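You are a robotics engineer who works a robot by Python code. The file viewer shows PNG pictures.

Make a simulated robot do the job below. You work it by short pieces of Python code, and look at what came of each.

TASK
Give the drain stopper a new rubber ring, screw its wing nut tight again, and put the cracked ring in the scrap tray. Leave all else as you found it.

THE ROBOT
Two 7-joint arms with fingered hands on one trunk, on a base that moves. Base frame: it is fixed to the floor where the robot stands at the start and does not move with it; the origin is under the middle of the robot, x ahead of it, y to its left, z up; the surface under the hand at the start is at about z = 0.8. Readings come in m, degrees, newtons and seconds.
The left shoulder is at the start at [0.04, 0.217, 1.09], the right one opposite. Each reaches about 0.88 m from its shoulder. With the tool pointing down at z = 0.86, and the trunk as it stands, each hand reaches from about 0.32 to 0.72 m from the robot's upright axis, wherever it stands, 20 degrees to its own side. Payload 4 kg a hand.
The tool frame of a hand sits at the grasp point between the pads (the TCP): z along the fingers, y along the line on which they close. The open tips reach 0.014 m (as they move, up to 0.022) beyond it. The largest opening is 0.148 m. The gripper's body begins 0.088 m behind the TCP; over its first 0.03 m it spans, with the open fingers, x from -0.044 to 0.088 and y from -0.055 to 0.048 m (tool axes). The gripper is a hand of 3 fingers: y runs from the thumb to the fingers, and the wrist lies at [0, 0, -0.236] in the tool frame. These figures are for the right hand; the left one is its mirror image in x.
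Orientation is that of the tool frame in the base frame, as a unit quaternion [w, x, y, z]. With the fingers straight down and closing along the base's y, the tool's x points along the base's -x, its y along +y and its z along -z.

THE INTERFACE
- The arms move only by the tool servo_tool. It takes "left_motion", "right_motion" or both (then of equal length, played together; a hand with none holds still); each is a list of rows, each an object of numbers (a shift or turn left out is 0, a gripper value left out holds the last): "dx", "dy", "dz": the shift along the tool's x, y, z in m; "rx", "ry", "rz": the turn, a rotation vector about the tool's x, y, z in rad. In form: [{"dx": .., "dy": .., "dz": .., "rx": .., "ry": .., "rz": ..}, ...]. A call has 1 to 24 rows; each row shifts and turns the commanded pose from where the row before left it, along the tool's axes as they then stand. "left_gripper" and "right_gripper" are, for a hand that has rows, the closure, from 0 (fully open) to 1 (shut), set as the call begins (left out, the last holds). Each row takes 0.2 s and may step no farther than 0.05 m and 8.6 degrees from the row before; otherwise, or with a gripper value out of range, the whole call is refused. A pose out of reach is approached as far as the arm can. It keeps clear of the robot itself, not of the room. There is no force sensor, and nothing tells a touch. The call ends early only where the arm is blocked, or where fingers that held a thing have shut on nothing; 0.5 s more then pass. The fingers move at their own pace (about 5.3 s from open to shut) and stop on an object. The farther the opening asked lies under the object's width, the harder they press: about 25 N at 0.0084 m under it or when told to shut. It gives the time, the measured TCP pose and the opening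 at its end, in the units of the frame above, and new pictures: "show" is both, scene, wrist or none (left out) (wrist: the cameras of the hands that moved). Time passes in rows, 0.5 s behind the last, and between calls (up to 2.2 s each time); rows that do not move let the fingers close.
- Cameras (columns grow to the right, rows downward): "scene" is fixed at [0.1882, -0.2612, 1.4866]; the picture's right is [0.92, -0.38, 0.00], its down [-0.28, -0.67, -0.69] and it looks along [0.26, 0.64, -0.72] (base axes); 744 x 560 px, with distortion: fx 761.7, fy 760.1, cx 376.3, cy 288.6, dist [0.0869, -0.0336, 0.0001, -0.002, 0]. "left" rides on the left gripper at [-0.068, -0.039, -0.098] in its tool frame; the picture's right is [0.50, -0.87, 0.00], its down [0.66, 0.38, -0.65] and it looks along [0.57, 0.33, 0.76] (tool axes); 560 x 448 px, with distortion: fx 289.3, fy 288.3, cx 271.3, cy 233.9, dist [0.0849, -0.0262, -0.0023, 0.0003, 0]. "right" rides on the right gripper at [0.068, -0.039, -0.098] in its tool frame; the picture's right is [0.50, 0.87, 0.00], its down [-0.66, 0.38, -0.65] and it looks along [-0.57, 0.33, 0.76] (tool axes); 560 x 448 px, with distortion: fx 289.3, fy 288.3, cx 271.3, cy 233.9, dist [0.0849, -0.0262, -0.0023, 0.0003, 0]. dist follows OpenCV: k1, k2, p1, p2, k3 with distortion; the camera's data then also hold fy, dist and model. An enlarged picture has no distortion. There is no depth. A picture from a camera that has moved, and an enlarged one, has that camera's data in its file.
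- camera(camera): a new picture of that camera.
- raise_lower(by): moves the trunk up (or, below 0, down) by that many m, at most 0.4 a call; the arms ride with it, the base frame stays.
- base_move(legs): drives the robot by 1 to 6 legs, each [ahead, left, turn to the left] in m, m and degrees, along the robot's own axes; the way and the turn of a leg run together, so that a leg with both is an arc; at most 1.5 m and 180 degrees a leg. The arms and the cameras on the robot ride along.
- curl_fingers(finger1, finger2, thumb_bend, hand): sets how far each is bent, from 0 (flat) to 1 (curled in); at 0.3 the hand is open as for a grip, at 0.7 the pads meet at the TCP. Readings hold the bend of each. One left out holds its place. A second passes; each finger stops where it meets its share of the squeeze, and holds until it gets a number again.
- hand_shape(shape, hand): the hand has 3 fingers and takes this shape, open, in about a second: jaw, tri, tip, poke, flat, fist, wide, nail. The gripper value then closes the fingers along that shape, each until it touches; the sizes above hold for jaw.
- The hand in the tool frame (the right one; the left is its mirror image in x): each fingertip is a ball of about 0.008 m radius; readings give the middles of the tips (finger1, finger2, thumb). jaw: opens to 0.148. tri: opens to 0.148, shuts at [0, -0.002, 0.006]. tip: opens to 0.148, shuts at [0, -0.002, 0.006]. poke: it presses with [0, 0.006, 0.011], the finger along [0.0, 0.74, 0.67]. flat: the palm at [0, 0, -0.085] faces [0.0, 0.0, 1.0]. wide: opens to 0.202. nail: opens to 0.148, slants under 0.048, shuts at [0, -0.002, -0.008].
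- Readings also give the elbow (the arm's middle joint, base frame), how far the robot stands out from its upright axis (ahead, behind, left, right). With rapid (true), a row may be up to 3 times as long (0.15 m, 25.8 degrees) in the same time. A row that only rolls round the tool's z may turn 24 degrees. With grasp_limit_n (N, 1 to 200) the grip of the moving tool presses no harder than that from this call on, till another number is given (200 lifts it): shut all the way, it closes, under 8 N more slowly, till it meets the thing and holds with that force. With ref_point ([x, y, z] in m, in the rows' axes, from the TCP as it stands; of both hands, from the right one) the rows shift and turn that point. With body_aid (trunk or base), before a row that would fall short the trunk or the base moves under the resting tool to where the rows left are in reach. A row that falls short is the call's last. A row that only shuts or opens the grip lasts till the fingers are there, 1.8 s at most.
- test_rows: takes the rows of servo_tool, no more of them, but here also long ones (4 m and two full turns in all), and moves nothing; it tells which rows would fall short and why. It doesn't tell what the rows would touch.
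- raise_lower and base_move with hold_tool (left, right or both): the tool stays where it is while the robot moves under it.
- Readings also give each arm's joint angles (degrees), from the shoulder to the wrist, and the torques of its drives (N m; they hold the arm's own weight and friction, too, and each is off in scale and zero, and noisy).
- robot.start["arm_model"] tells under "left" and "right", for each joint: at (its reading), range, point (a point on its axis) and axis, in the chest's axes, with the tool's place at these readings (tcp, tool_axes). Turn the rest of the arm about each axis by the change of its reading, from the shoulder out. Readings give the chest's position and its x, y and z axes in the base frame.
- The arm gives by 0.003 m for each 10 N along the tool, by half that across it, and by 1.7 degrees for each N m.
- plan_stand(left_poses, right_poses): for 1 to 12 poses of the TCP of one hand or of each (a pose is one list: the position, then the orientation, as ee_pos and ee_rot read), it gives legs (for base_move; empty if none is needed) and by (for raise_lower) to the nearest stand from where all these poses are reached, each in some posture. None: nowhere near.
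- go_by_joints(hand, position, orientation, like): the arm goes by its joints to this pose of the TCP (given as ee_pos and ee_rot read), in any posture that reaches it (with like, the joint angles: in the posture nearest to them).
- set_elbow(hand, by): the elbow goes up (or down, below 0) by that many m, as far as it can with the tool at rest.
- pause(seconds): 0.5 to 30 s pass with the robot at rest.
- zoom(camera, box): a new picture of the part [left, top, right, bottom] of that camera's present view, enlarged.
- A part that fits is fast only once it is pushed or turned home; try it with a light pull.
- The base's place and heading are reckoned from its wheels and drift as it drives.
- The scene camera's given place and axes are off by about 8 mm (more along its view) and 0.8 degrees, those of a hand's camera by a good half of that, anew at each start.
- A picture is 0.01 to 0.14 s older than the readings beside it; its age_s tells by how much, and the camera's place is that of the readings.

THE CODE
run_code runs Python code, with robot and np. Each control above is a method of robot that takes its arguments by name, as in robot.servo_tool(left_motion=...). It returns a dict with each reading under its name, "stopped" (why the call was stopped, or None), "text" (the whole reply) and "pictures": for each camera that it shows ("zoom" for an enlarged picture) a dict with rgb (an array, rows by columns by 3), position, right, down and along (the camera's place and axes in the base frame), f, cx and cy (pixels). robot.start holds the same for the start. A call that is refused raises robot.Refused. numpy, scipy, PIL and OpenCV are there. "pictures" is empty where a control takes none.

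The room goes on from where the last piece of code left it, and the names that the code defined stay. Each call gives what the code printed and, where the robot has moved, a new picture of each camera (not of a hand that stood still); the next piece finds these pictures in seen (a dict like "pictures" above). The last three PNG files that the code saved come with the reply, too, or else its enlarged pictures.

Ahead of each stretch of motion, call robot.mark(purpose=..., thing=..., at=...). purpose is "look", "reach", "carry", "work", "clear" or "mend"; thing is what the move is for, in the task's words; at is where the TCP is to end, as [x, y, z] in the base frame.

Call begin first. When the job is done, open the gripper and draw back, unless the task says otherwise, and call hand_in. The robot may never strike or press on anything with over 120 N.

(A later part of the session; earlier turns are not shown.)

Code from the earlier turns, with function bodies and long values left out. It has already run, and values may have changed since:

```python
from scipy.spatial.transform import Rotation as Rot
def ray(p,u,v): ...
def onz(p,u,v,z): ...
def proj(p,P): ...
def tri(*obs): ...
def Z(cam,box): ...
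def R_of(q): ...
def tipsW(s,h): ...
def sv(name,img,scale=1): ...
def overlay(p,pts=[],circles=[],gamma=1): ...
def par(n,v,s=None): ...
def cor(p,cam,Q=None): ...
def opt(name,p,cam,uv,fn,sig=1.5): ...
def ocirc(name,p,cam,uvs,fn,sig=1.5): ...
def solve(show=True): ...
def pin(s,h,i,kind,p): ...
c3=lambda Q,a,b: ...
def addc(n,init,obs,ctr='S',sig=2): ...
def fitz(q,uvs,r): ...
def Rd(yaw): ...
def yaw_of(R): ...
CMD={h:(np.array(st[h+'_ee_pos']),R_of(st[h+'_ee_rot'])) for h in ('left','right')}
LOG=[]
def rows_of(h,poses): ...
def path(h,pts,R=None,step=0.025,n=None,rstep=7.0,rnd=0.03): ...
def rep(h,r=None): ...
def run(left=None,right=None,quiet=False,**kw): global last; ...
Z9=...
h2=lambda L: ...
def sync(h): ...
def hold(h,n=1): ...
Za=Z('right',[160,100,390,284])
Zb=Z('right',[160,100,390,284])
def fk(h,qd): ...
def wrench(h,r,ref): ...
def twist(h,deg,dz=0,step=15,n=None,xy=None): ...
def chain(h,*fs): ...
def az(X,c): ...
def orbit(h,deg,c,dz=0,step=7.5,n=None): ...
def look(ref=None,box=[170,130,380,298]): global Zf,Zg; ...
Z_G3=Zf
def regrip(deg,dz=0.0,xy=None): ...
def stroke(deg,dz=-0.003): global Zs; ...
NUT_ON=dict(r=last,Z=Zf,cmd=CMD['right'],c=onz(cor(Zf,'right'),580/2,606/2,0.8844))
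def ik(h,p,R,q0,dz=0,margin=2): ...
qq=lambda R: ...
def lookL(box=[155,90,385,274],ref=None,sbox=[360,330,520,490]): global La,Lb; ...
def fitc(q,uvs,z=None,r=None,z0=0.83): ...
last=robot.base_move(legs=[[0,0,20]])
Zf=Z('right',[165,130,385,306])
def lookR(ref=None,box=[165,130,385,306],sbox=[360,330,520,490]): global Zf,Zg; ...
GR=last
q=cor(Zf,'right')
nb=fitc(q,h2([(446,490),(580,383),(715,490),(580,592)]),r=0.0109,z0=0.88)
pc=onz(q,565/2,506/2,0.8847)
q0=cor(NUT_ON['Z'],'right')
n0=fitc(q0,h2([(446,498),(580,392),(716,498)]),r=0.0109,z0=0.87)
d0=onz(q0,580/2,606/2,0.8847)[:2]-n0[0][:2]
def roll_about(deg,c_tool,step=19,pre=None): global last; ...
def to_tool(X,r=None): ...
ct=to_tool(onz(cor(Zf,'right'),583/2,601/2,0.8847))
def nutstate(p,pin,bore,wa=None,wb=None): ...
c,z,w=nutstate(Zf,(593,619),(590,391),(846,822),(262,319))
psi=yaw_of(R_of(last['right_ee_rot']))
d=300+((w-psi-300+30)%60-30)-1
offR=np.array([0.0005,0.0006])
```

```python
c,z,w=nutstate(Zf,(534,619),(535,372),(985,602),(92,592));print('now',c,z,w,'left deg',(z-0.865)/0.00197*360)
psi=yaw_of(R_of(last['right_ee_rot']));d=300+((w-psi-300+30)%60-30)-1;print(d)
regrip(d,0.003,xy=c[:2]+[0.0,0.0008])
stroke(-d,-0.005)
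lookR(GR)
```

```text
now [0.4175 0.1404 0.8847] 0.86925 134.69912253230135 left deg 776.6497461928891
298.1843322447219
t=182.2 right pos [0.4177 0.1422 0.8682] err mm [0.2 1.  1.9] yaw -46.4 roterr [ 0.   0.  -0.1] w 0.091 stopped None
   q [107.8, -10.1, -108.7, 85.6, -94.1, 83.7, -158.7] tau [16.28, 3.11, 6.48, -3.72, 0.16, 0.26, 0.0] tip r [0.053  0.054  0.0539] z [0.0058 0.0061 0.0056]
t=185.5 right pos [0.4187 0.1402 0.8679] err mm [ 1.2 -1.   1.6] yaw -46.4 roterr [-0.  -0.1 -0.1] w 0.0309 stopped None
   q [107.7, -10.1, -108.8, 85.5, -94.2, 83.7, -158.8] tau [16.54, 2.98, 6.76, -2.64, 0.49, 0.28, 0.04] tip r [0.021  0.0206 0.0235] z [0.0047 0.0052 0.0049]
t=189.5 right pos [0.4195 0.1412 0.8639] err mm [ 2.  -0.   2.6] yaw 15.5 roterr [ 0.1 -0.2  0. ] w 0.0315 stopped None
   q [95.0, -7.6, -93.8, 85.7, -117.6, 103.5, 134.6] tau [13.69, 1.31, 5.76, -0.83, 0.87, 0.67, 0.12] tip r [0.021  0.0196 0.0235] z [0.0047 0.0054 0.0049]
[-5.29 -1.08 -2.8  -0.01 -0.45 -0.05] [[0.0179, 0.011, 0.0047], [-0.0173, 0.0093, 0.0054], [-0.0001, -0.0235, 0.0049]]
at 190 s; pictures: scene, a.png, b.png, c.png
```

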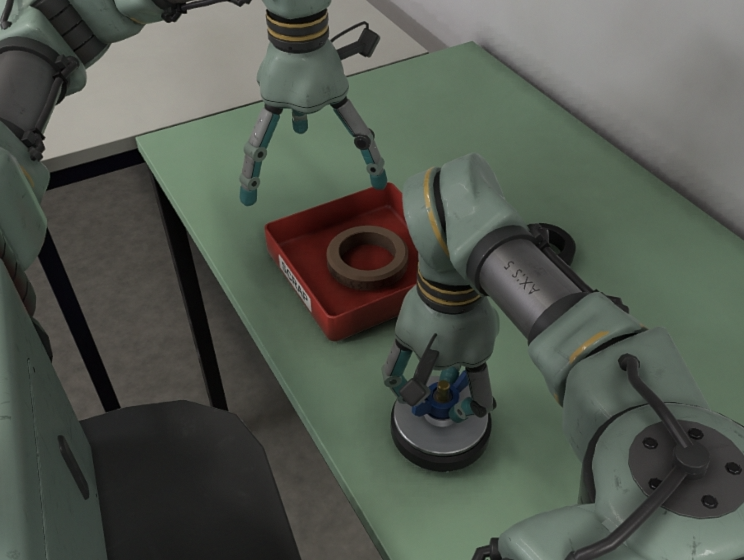

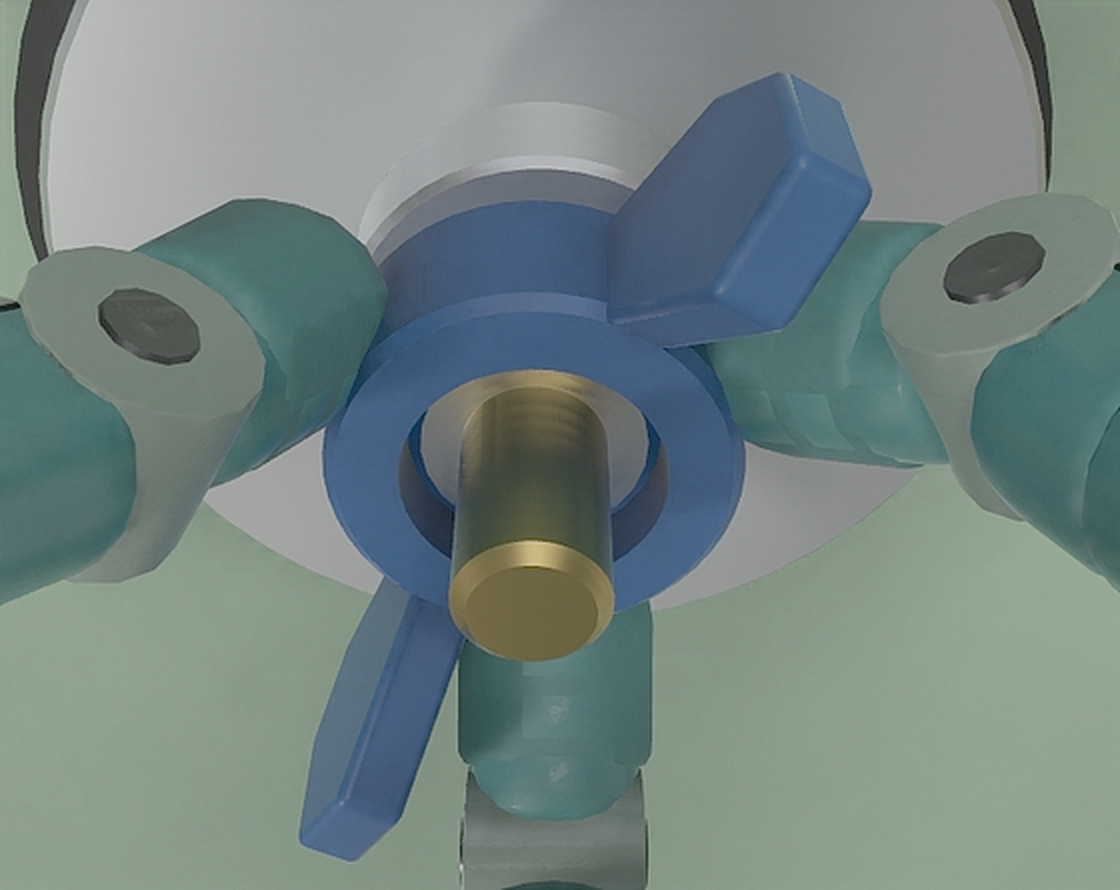

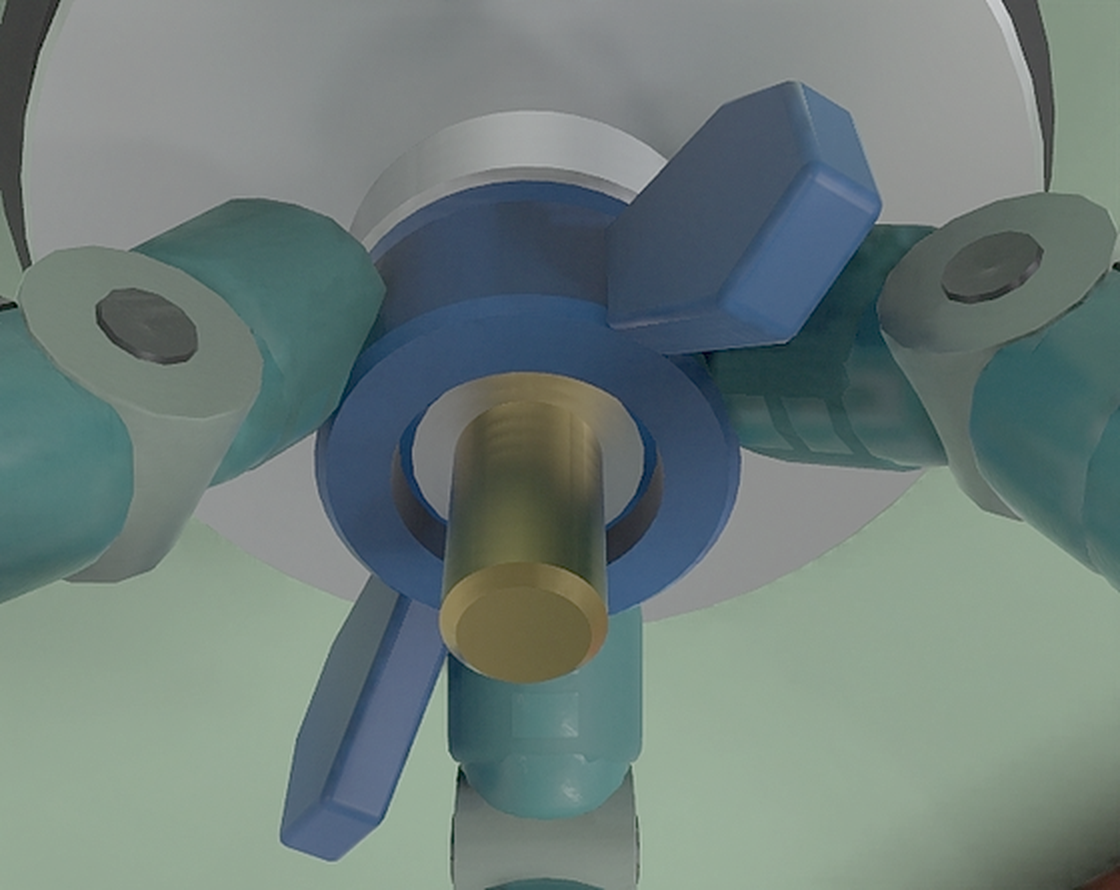

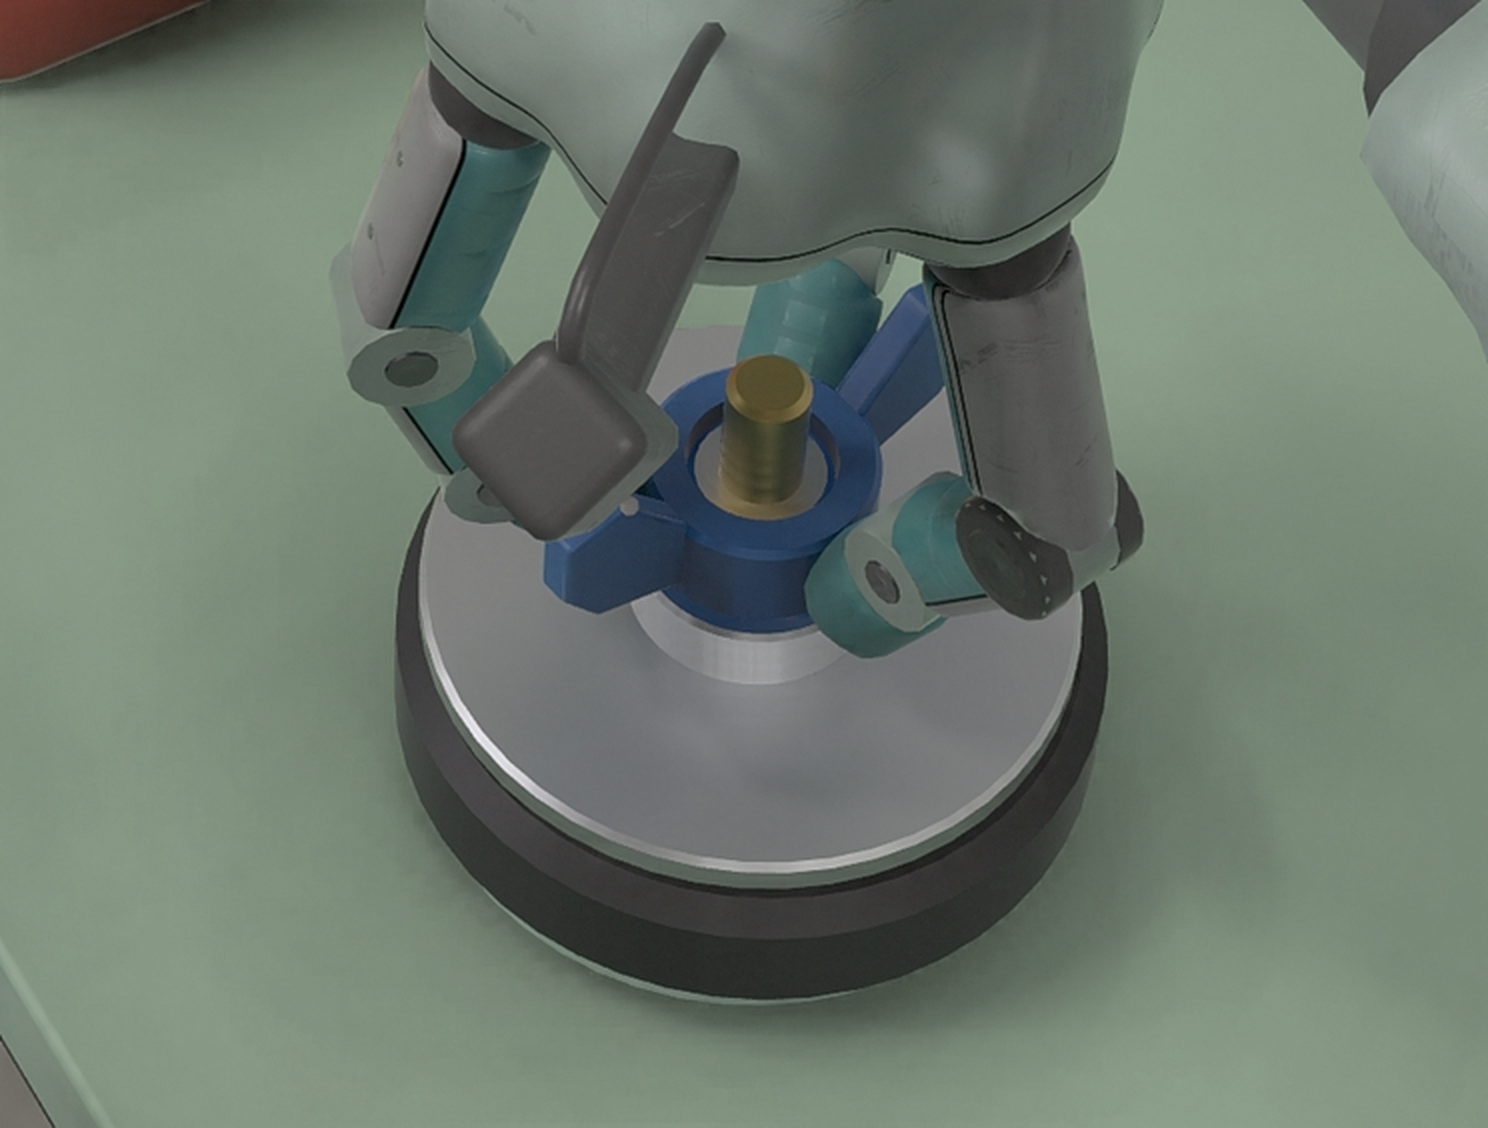

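```python
c,z,w=nutstate(Zf,(524,634),(527,372),(330,828),(802,258));print('now',c,z,w,'left deg',(z-0.865)/0.00197*360)
psi=yaw_of(R_of(last['right_ee_rot']));d=300+((w-psi-300+30)%60-30)-1;print(d)
regrip(d,0.0035,xy=c[:2]+[-0.001,0.0005])
stroke(-d,-0.0055)
lookR(GR)
```

```text
now [0.4187 0.1371 0.8847] 0.86828 14.248352576013383 left deg 599.3908629441735
297.73332620371355
t=194.4 right pos [0.4187 0.1368 0.8654] err mm [ 1.  -0.8  0.6] yaw -47.3 roterr [-0.   0.3 -0.5] w 0.091 stopped None
   q [107.4, -9.6, -109.0, 86.0, -94.2, 83.4, -158.0] tau [16.39, 3.01, 6.58, -3.38, 0.13, 0.17, 0.05] tip r [0.0535 0.0531 0.0546] z [0.0062 0.0061 0.0055]
t=198.0 right pos [0.4185 0.1365 0.865 ] err mm [ 0.8 -1.1  0.2] yaw -47.3 roterr [-0.1  0.2 -0.5] w 0.0286 stopped None
   q [107.4, -9.5, -108.9, 86.2, -94.3, 83.3, -157.8] tau [17.23, 4.03, 7.21, -2.32, 0.26, 0.42, 0.12] tip r [0.0233 0.0215 0.021 ] z [0.0066 0.0055 0.0057]
t=202.1 right pos [0.4191 0.136  0.8627] err mm [ 1.4 -1.6  3.4] yaw 15.2 roterr [-0.1  0.1 -0.3] w 0.0288 stopped None
   q [94.5, -7.0, -93.5, 86.2, -118.1, 104.4, 134.6] tau [14.77, 0.28, 6.7, -1.79, 0.05, -0.06, 0.11] tip r [0.0223 0.0205 0.021 ] z [0.0048 0.0044 0.0057]
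[-2.75  2.71 -1.51 -0.31 -0.6  -0.04] [[0.0193, 0.0111, 0.0048], [-0.0181, 0.0097, 0.0044], [0.0001, -0.021, 0.0057]]
at 202 s; pictures: scene, right, a.png, b.png, c.png
```

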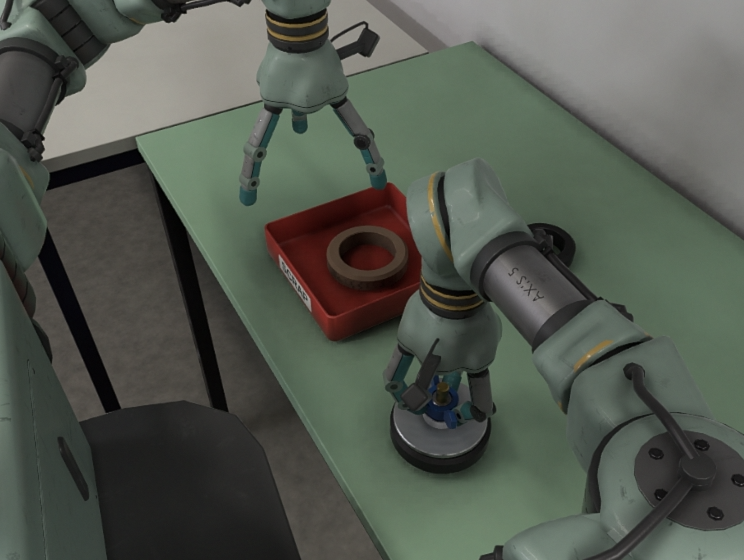

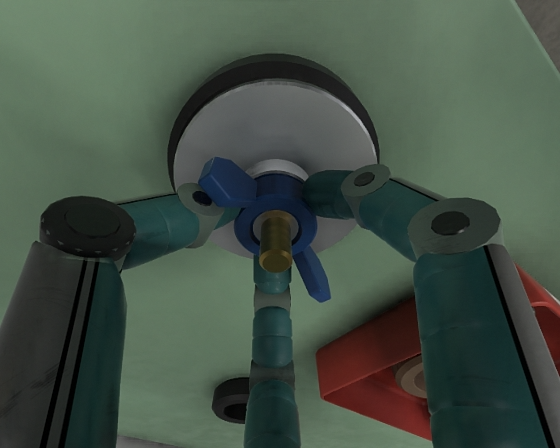

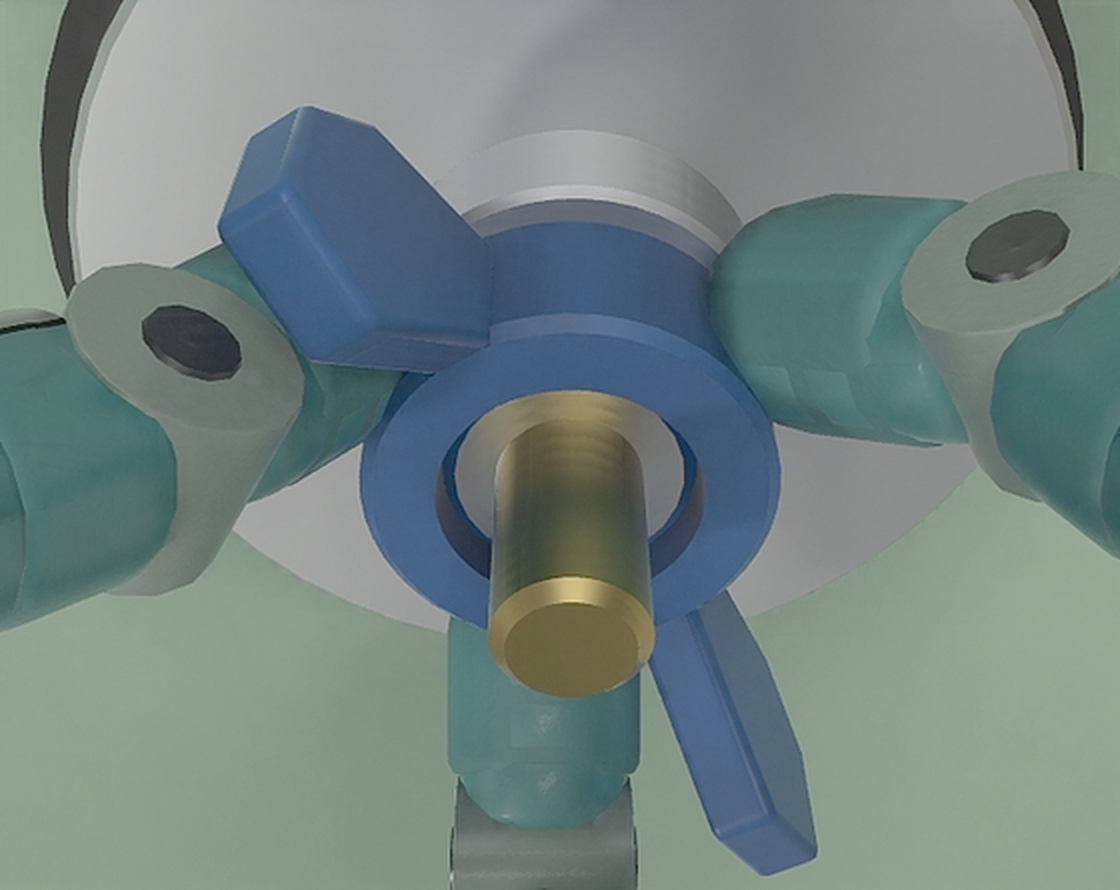

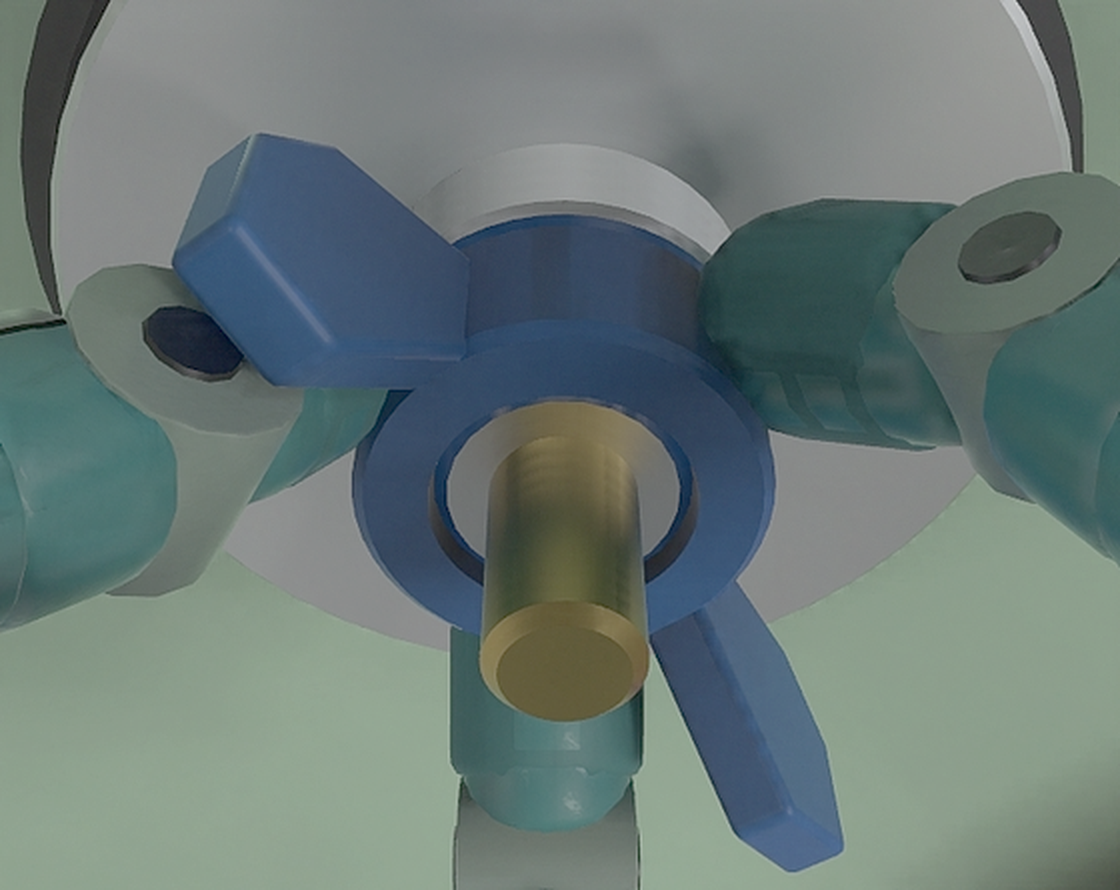

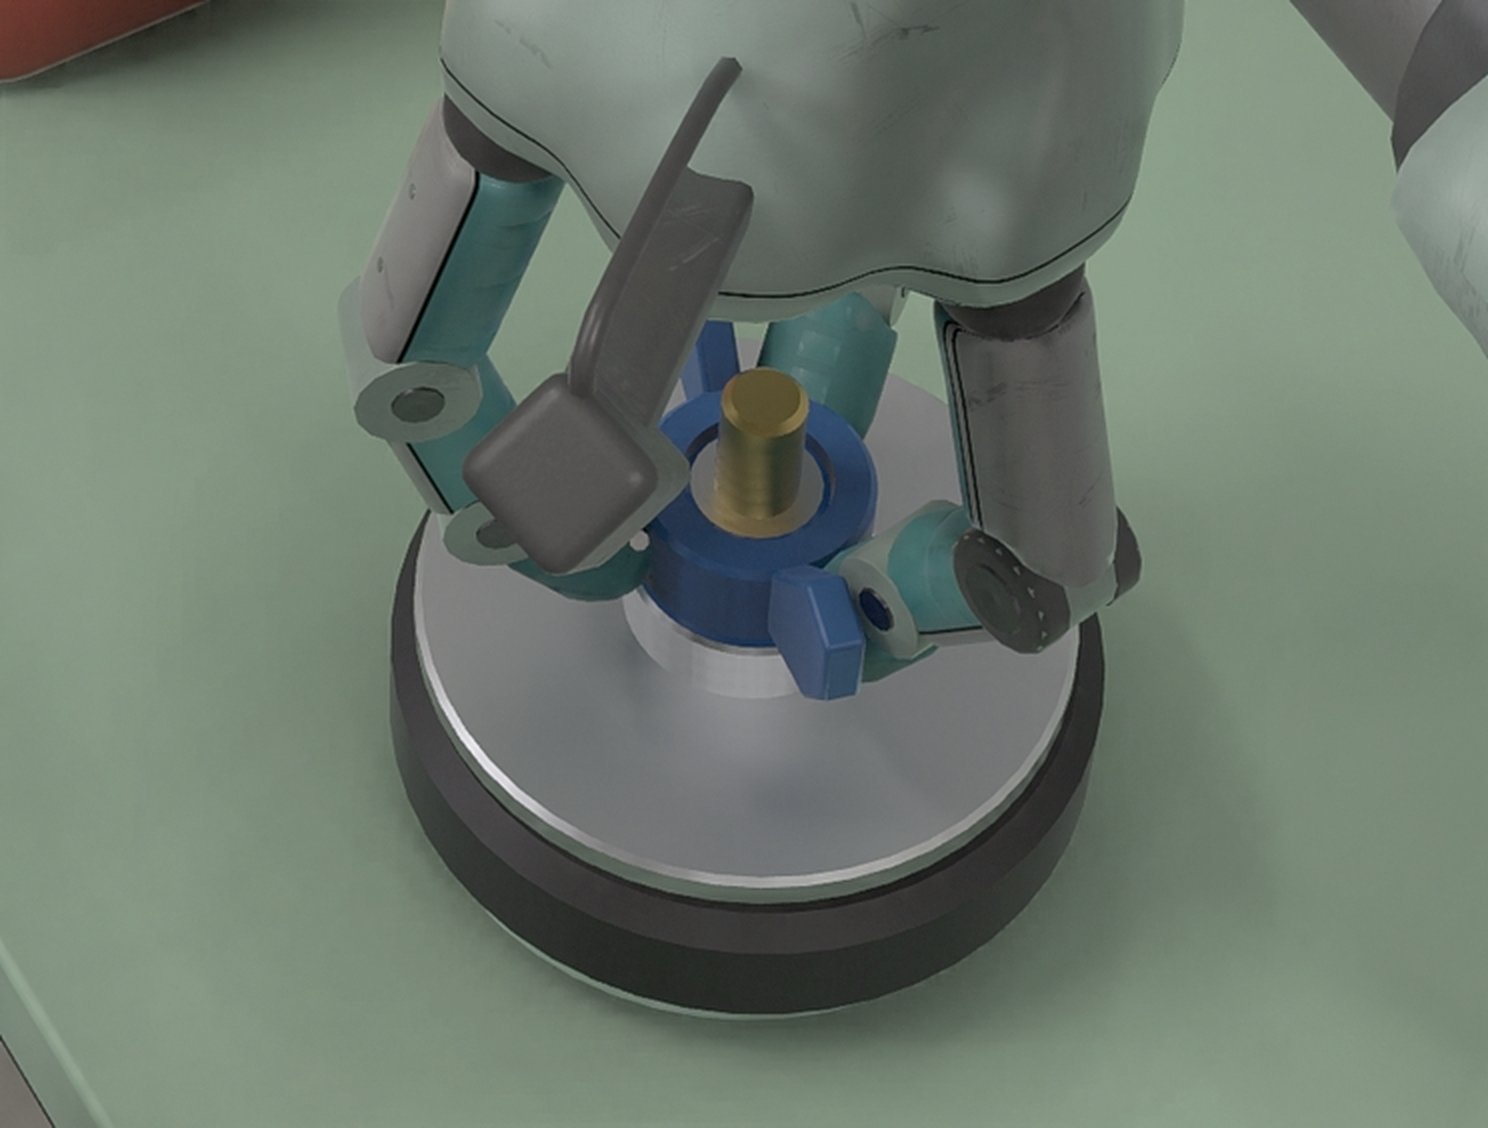

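```python
def stick(p,pin,bore3):
    q=cor(p,'right');c=fitc(q,h2(bore3),r=0.0109,z0=0.865)[0]
    o,dv=ray(q,pin[0]/2,pin[1]/2);t=(c[:2]-o[:2])@dv[:2]/(dv[:2]@dv[:2])
    return round((o[2]+t*dv[2]-c[2])*1e3,2)
print('tight',stick(Za,(556,766),[(430,596),(556,495),(684,596)]),stick(Zb,(557,775),[(430,600),(557,499),(688,600)]),stick(Z9,(553,693),[(438,574),(553,474),(668,574)]))
print('610',stick(Z_G3,(539,615),[(406,466),(540,364),(675,466)]))
print('free',stick(NUT_ON['Z'],(580,606),[(446,498),(580,392),(716,498)]))
print('before',stick(Zs,(571,650),[(435,494),(570,391),(705,494)]))
print('now',stick(Zf,(564,674),[(429,500),(564,397),(699,500)]))
print(nutstate(Zf,(564,674),(564,397),(793,839),(252,303)))
print([l for l in last['text'].split('\n') if 'allow' in l or 'right_elbow' in l])
```

```text
tight 20.0 19.97 19.82
610 16.25
free 12.1
before 16.86
now 18.62
(array([0.4178, 0.1368, 0.8847]), np.float64(0.86566), np.float64(81.73348259552328))
['right_elbow: [0.3975, -0.1452, 1.1156]', "right joints allow a turn about the tool's z of: [60.0, -310.0]"]
at 202 s; pictures: none, as the robot has not moved
```

```python
ps=chain('right',lambda:twist('right',-8,-0.001,n=1),lambda:twist('right',-47,step=16))
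t=robot.test_rows(right_motion=rows_of('right',ps))['text'];print(t)
if t.startswith('every'):
    run(right=ps)
    print([l for l in last['text'].split('\n') if 'allow' in l or 'right_elbow' in l])
lookR(GR)
```

```text
every row is in reach
right fingertips at the last pose, as now bent (base frame): [[0.409, 0.158, 0.854], [0.438, 0.133, 0.854], [0.404, 0.121, 0.854]]
t=203.5 right pos [0.417  0.1362 0.8625] err mm [-0.7 -1.4  4.2] yaw -39.5 roterr [-0.   0.3 -0. ] w 0.0292 stopped None
   q [80.0, -8.3, -76.0, 86.3, -149.3, 131.7, 173.0] tau [13.89, -1.49, 6.09, 0.33, 0.06, 0.23, 0.08] tip r [0.0225 0.0205 0.0202] z [0.0054 0.0044 0.0049]
['right_elbow: [0.3909, -0.1337, 1.0361]', "right joints allow a turn about the tool's z of: [10.0, -360.0]"]
[-7.19  2.73 -1.16 -0.39 -1.48 -0.04] [[0.0195, 0.0112, 0.0054], [-0.0181, 0.0097, 0.0044], [-0.0011, -0.0202, 0.0049]]
at 204 s; pictures: scene, right, b.png, c.png
```

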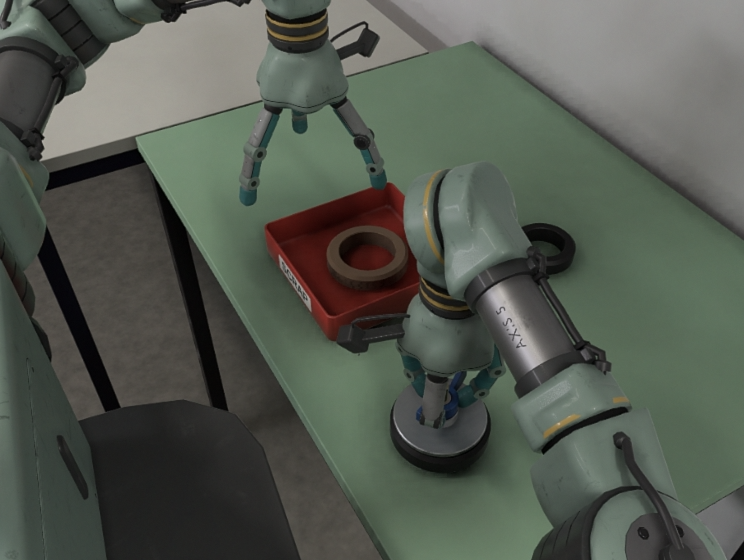

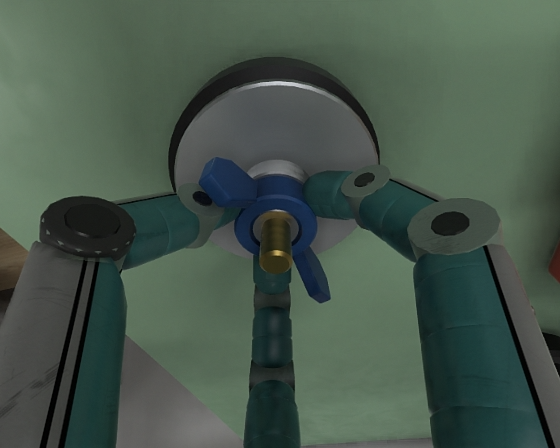

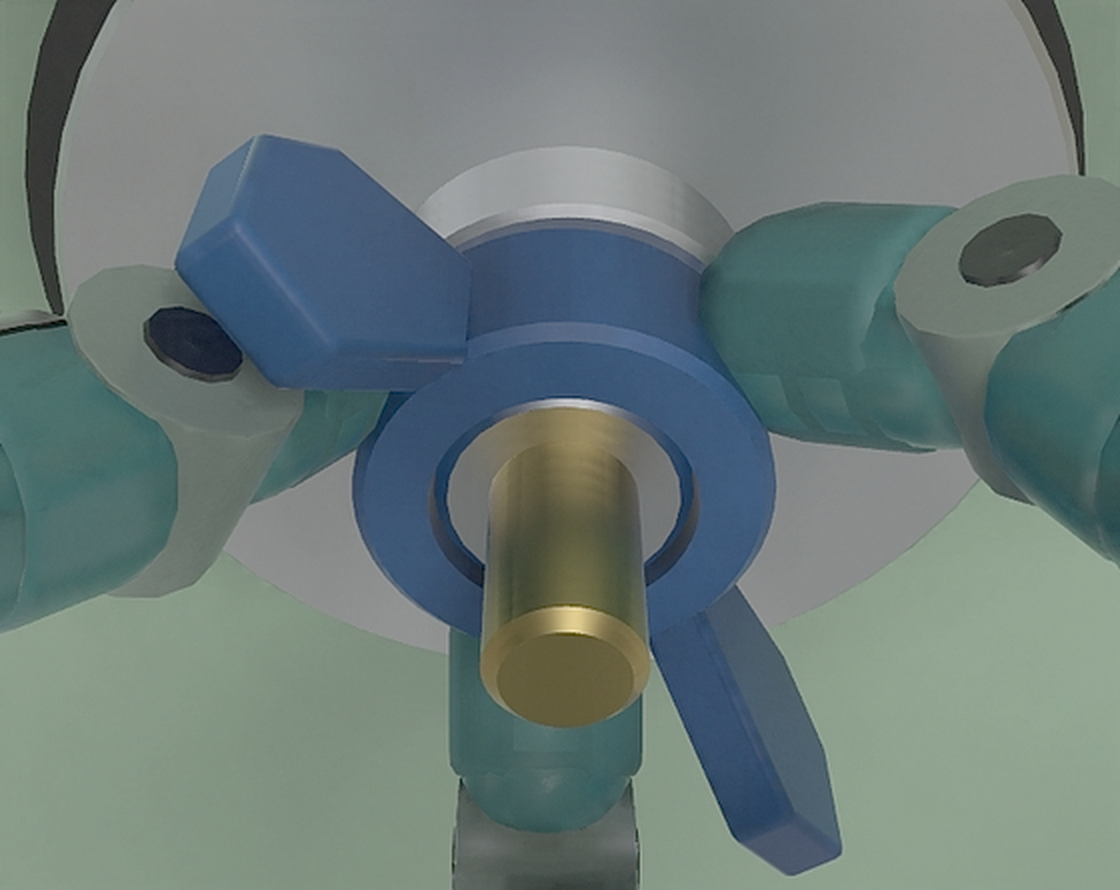

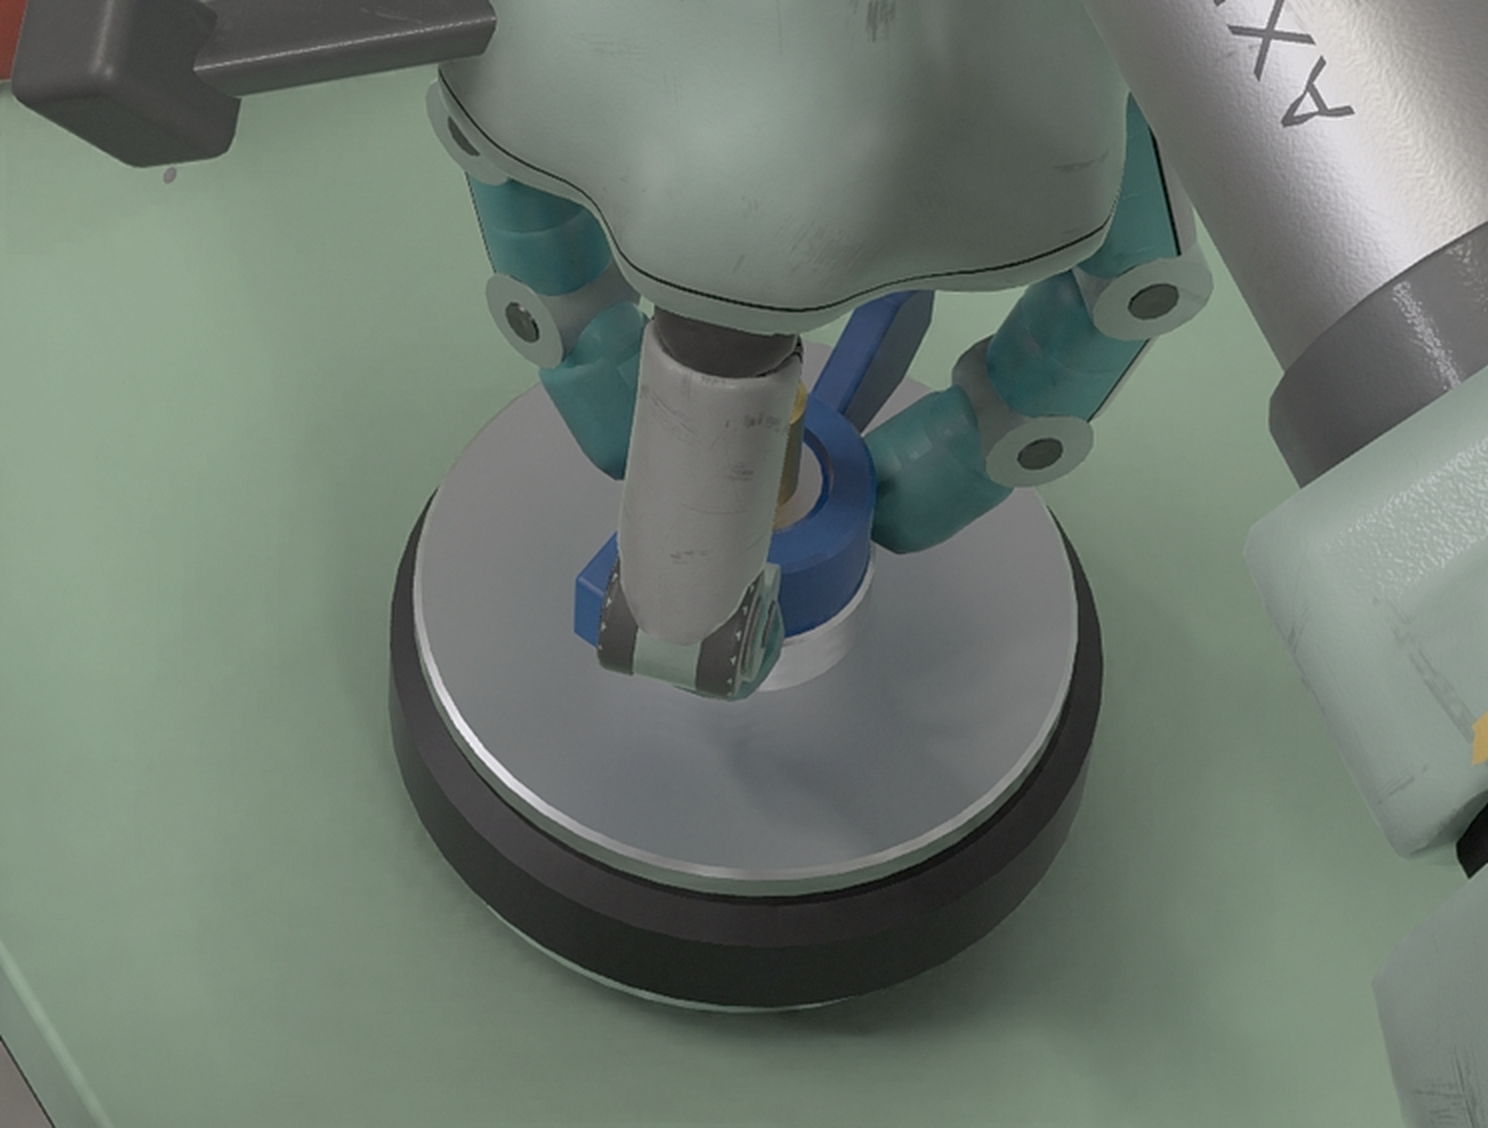

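```python
print(stick(Zf,(565,680),[(430,502),(564,399),(699,502)]))
c,z,w=nutstate(Zf,(565,680),(564,399),(792,843),(255,304));print(c,w)
regrip(361,0.0055,xy=c[:2]+[-0.0005,0.001])
run(right=hold('right'),right_gripper=1.0);GT=last
assert 0.026<last['right_grip_width']<0.036
robot.mark(purpose='work',thing='wing nut',at=[0.417,0.137,0.859])
run(right=chain('right',lambda:twist('right',0,-0.005,n=1),lambda:twist('right',-8,-0.003,n=1),lambda:twist('right',-96,step=16),lambda:twist('right',-16,-0.006,n=2)))
lookR(GT)
```

```text
19.12
[0.4167 0.1374 0.8847] 26.59990782290477
t=209.9 right pos [0.4162 0.1379 0.8656] err mm [ 0.  -0.5  1.8] yaw -38.6 roterr [ 0.1 -0.1 -0.1] w 0.0911 stopped None
   q [105.4, -8.9, -106.3, 86.6, -98.4, 86.4, -166.1] tau [15.8, 3.82, 6.11, -3.02, 0.16, 0.18, 0.07] tip r [0.0536 0.053  0.054 ] z [0.0056 0.0055 0.0057]
t=213.0 right pos [0.4165 0.1373 0.8635] err mm [ 0.3 -1.1 -0.3] yaw -38.5 roterr [ 0.  0. -0.] w 0.0278 stopped None
   q [105.3, -9.0, -106.4, 86.6, -98.4, 86.4, -166.1] tau [16.67, 4.04, 7.63, -3.22, -0.09, -0.03, 0.06] tip r [0.022  0.0222 0.02  ] z [0.0061 0.005  0.0061]
t=215.9 right pos [0.4179 0.1385 0.8606] err mm [ 1.7  0.1 10.8] yaw -158.5 roterr [ 0.6 -0.5 -0. ] w 0.0293 stopped None
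   q [99.1, -7.7, -99.7, 86.4, -109.3, 94.7, -47.7] tau [9.11, 1.41, -0.7, -0.57, -0.18, 0.35, 0.08] tip r [0.022  0.0226 0.0198] z [0.0061 0.0045 0.0052]
[ -2.37  -1.02 -24.38  -0.26  -0.74  -0.  ] [[0.019, 0.0111, 0.0061], [-0.0195, 0.0114, 0.0045], [-0.0009, -0.0198, 0.0052]]
at 216 s; pictures: scene, right, b.png, c.png
```

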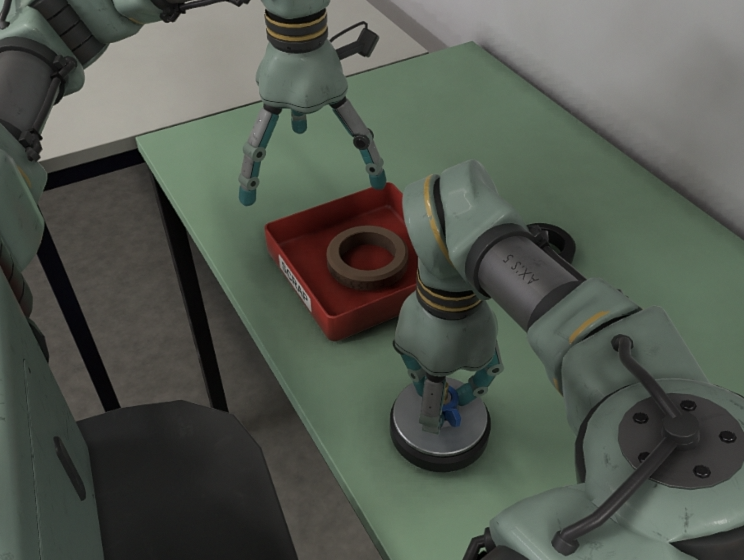

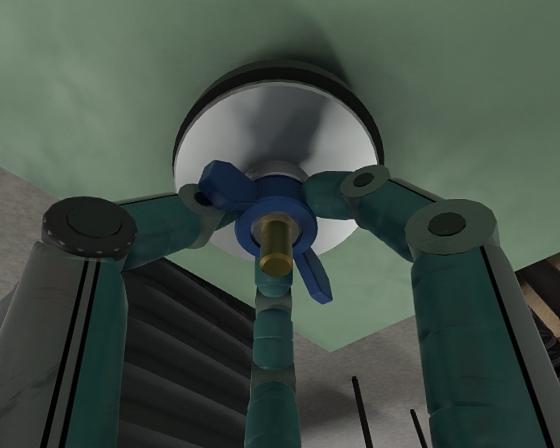

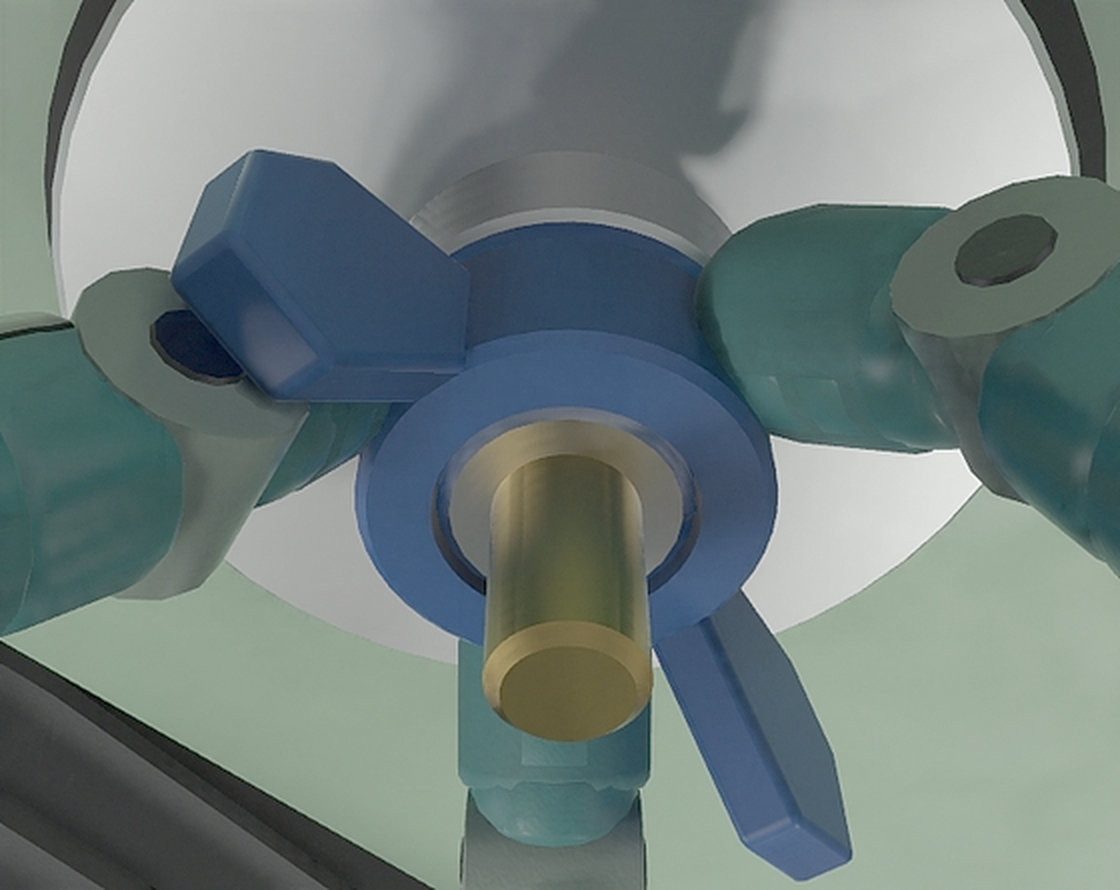

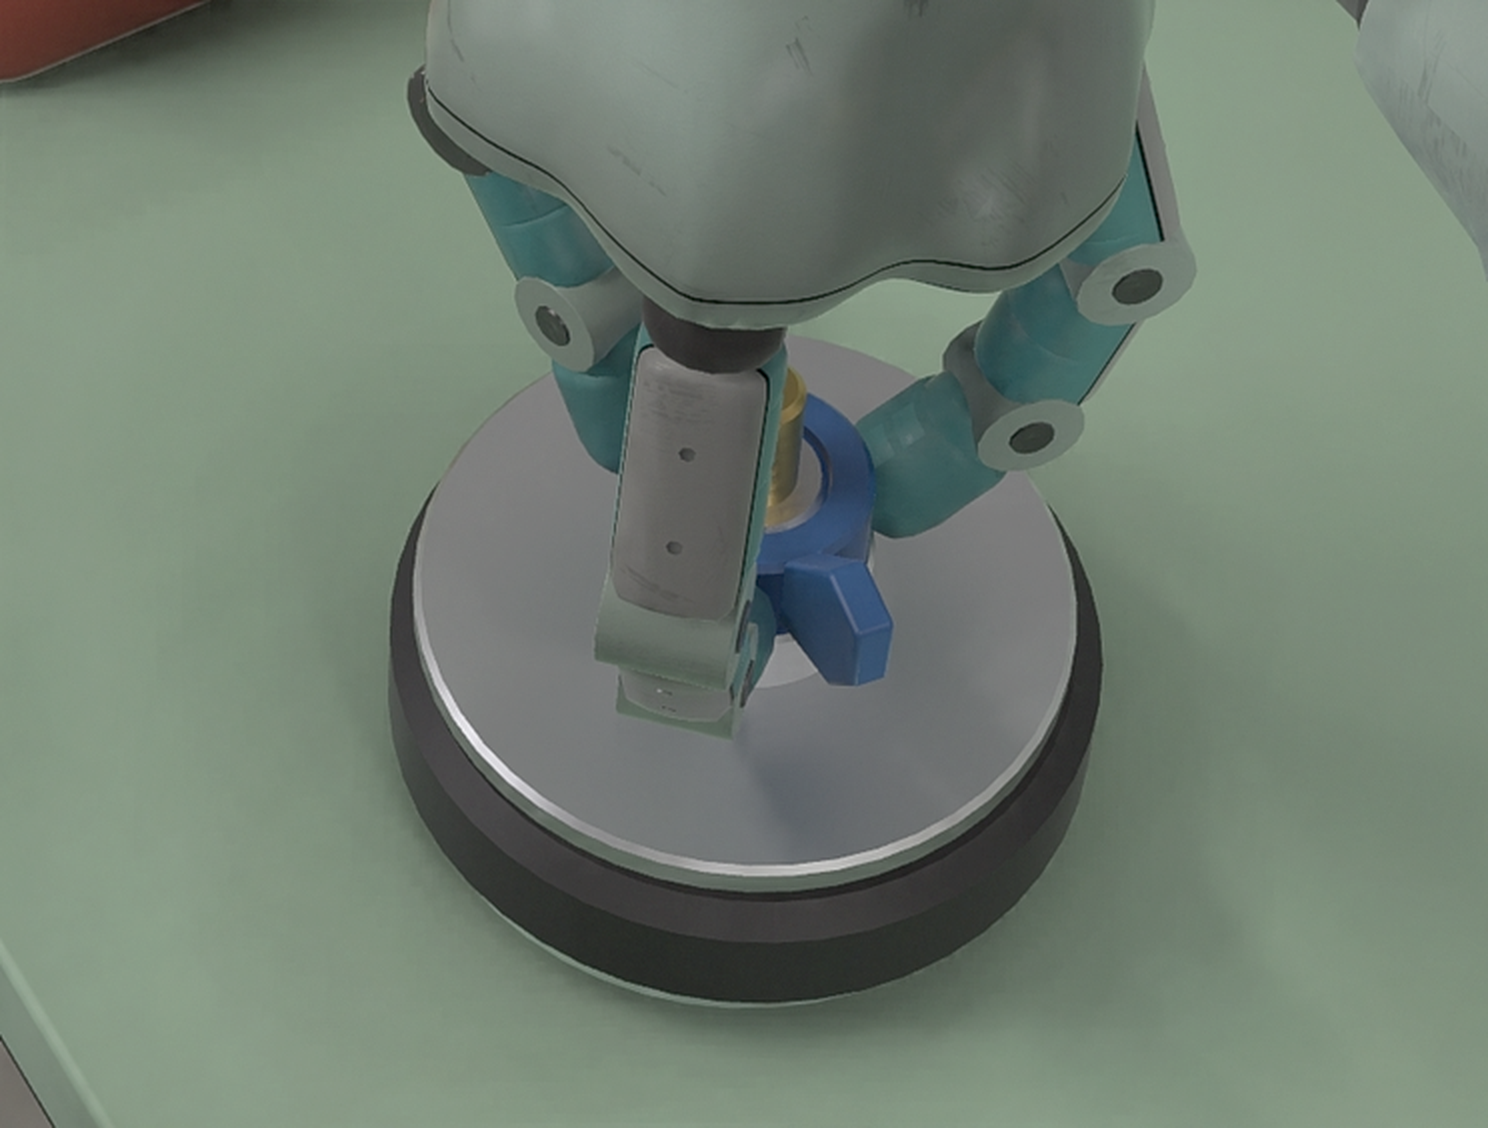

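```python
print(stick(Zf,(568,694),[(431,510),(567,407),(703,510)]))
c=onz(cor(Zf,'right'),568/2,694/2,0.8847);ct=to_tool(c);print(c,ct)
def axis_cmd(ct): p,R=CMD['right'];return (p+R@np.array([ct[0],ct[1],0]))[:2]
for k in range(4):
    run(right=orbit('right',-24,axis_cmd(ct),dz=-0.004 if k==0 else 0,step=8.2))
    print(last['right_fingertips'])
    if last['right_joint torques'][6]>0.24 or last['stopped']: break
lookR(GT)
```

```text
19.36
[0.4181 0.1372 0.8847] [-0.      0.0011 -0.0241]
t=217.1 right pos [0.4173 0.1384 0.8604] err mm [ 0.7 -0.  14.6] yaw 177.6 roterr [ 0.4 -0.6  0.1] w 0.0295 stopped None
   q [97.9, -7.8, -98.5, 85.9, -111.5, 96.8, -24.6] tau [6.41, 0.93, -2.86, -1.13, -0.04, 0.45, 0.04] tip r [0.0223 0.0226 0.0198] z [0.0049 0.0045 0.0052]
[[0.0194, 0.011, 0.0049], [-0.0195, 0.0114, 0.0045], [-0.0009, -0.0198, 0.0052]]
t=218.2 right pos [0.4183 0.1391 0.8604] err mm [ 1.2  0.8 14.6] yaw 153.8 roterr [ 0.4 -0.4  0.3] w 0.0296 stopped None
   q [96.6, -7.6, -96.9, 85.6, -113.6, 99.0, -1.9] tau [5.38, 1.42, -2.0, -1.2, -0.07, 0.35, 0.13] tip r [0.0223 0.0226 0.0198] z [0.0049 0.0045 0.0052]
[[0.0194, 0.011, 0.0049], [-0.0195, 0.0114, 0.0045], [-0.0009, -0.0198, 0.0052]]
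t=219.5 right pos [0.4183 0.1385 0.8597] err mm [ 0.9  0.5 13.9] yaw 129.6 roterr [ 0.3 -0.4  0.1] w 0.0296 stopped None
   q [94.5, -7.3, -94.2, 85.8, -117.8, 102.6, 20.9] tau [6.84, 0.48, -2.31, -0.86, 0.1, 0.42, 0.1] tip r [0.0223 0.0226 0.0198] z [0.0049 0.0045 0.0052]
[[0.0194, 0.011, 0.0049], [-0.0195, 0.0114, 0.0045], [-0.0009, -0.0198, 0.0052]]
t=220.7 right pos [0.4186 0.138  0.8594] err mm [ 1.   0.4 13.6] yaw 105.5 roterr [ 0.5 -0.3  0. ] w 0.0296 stopped None
   q [92.8, -7.0, -92.2, 86.0, -120.9, 105.4, 43.7] tau [6.13, 0.08, -2.0, -0.58, 0.1, 0.45, 0.15] tip r [0.0223 0.0218 0.0198] z [0.0049 0.0037 0.0052]
[[0.0194, 0.011, 0.0049], [-0.0184, 0.0116, 0.0037], [-0.0009, -0.0198, 0.0052]]
[ -5.31   1.18 -29.62  -0.58  -1.08  -0.08] [[0.0194, 0.011, 0.0049], [-0.0184, 0.0116, 0.0037], [-0.0009, -0.0198, 0.0052]]
at 221 s; pictures: scene, right, b.png, c.png
```

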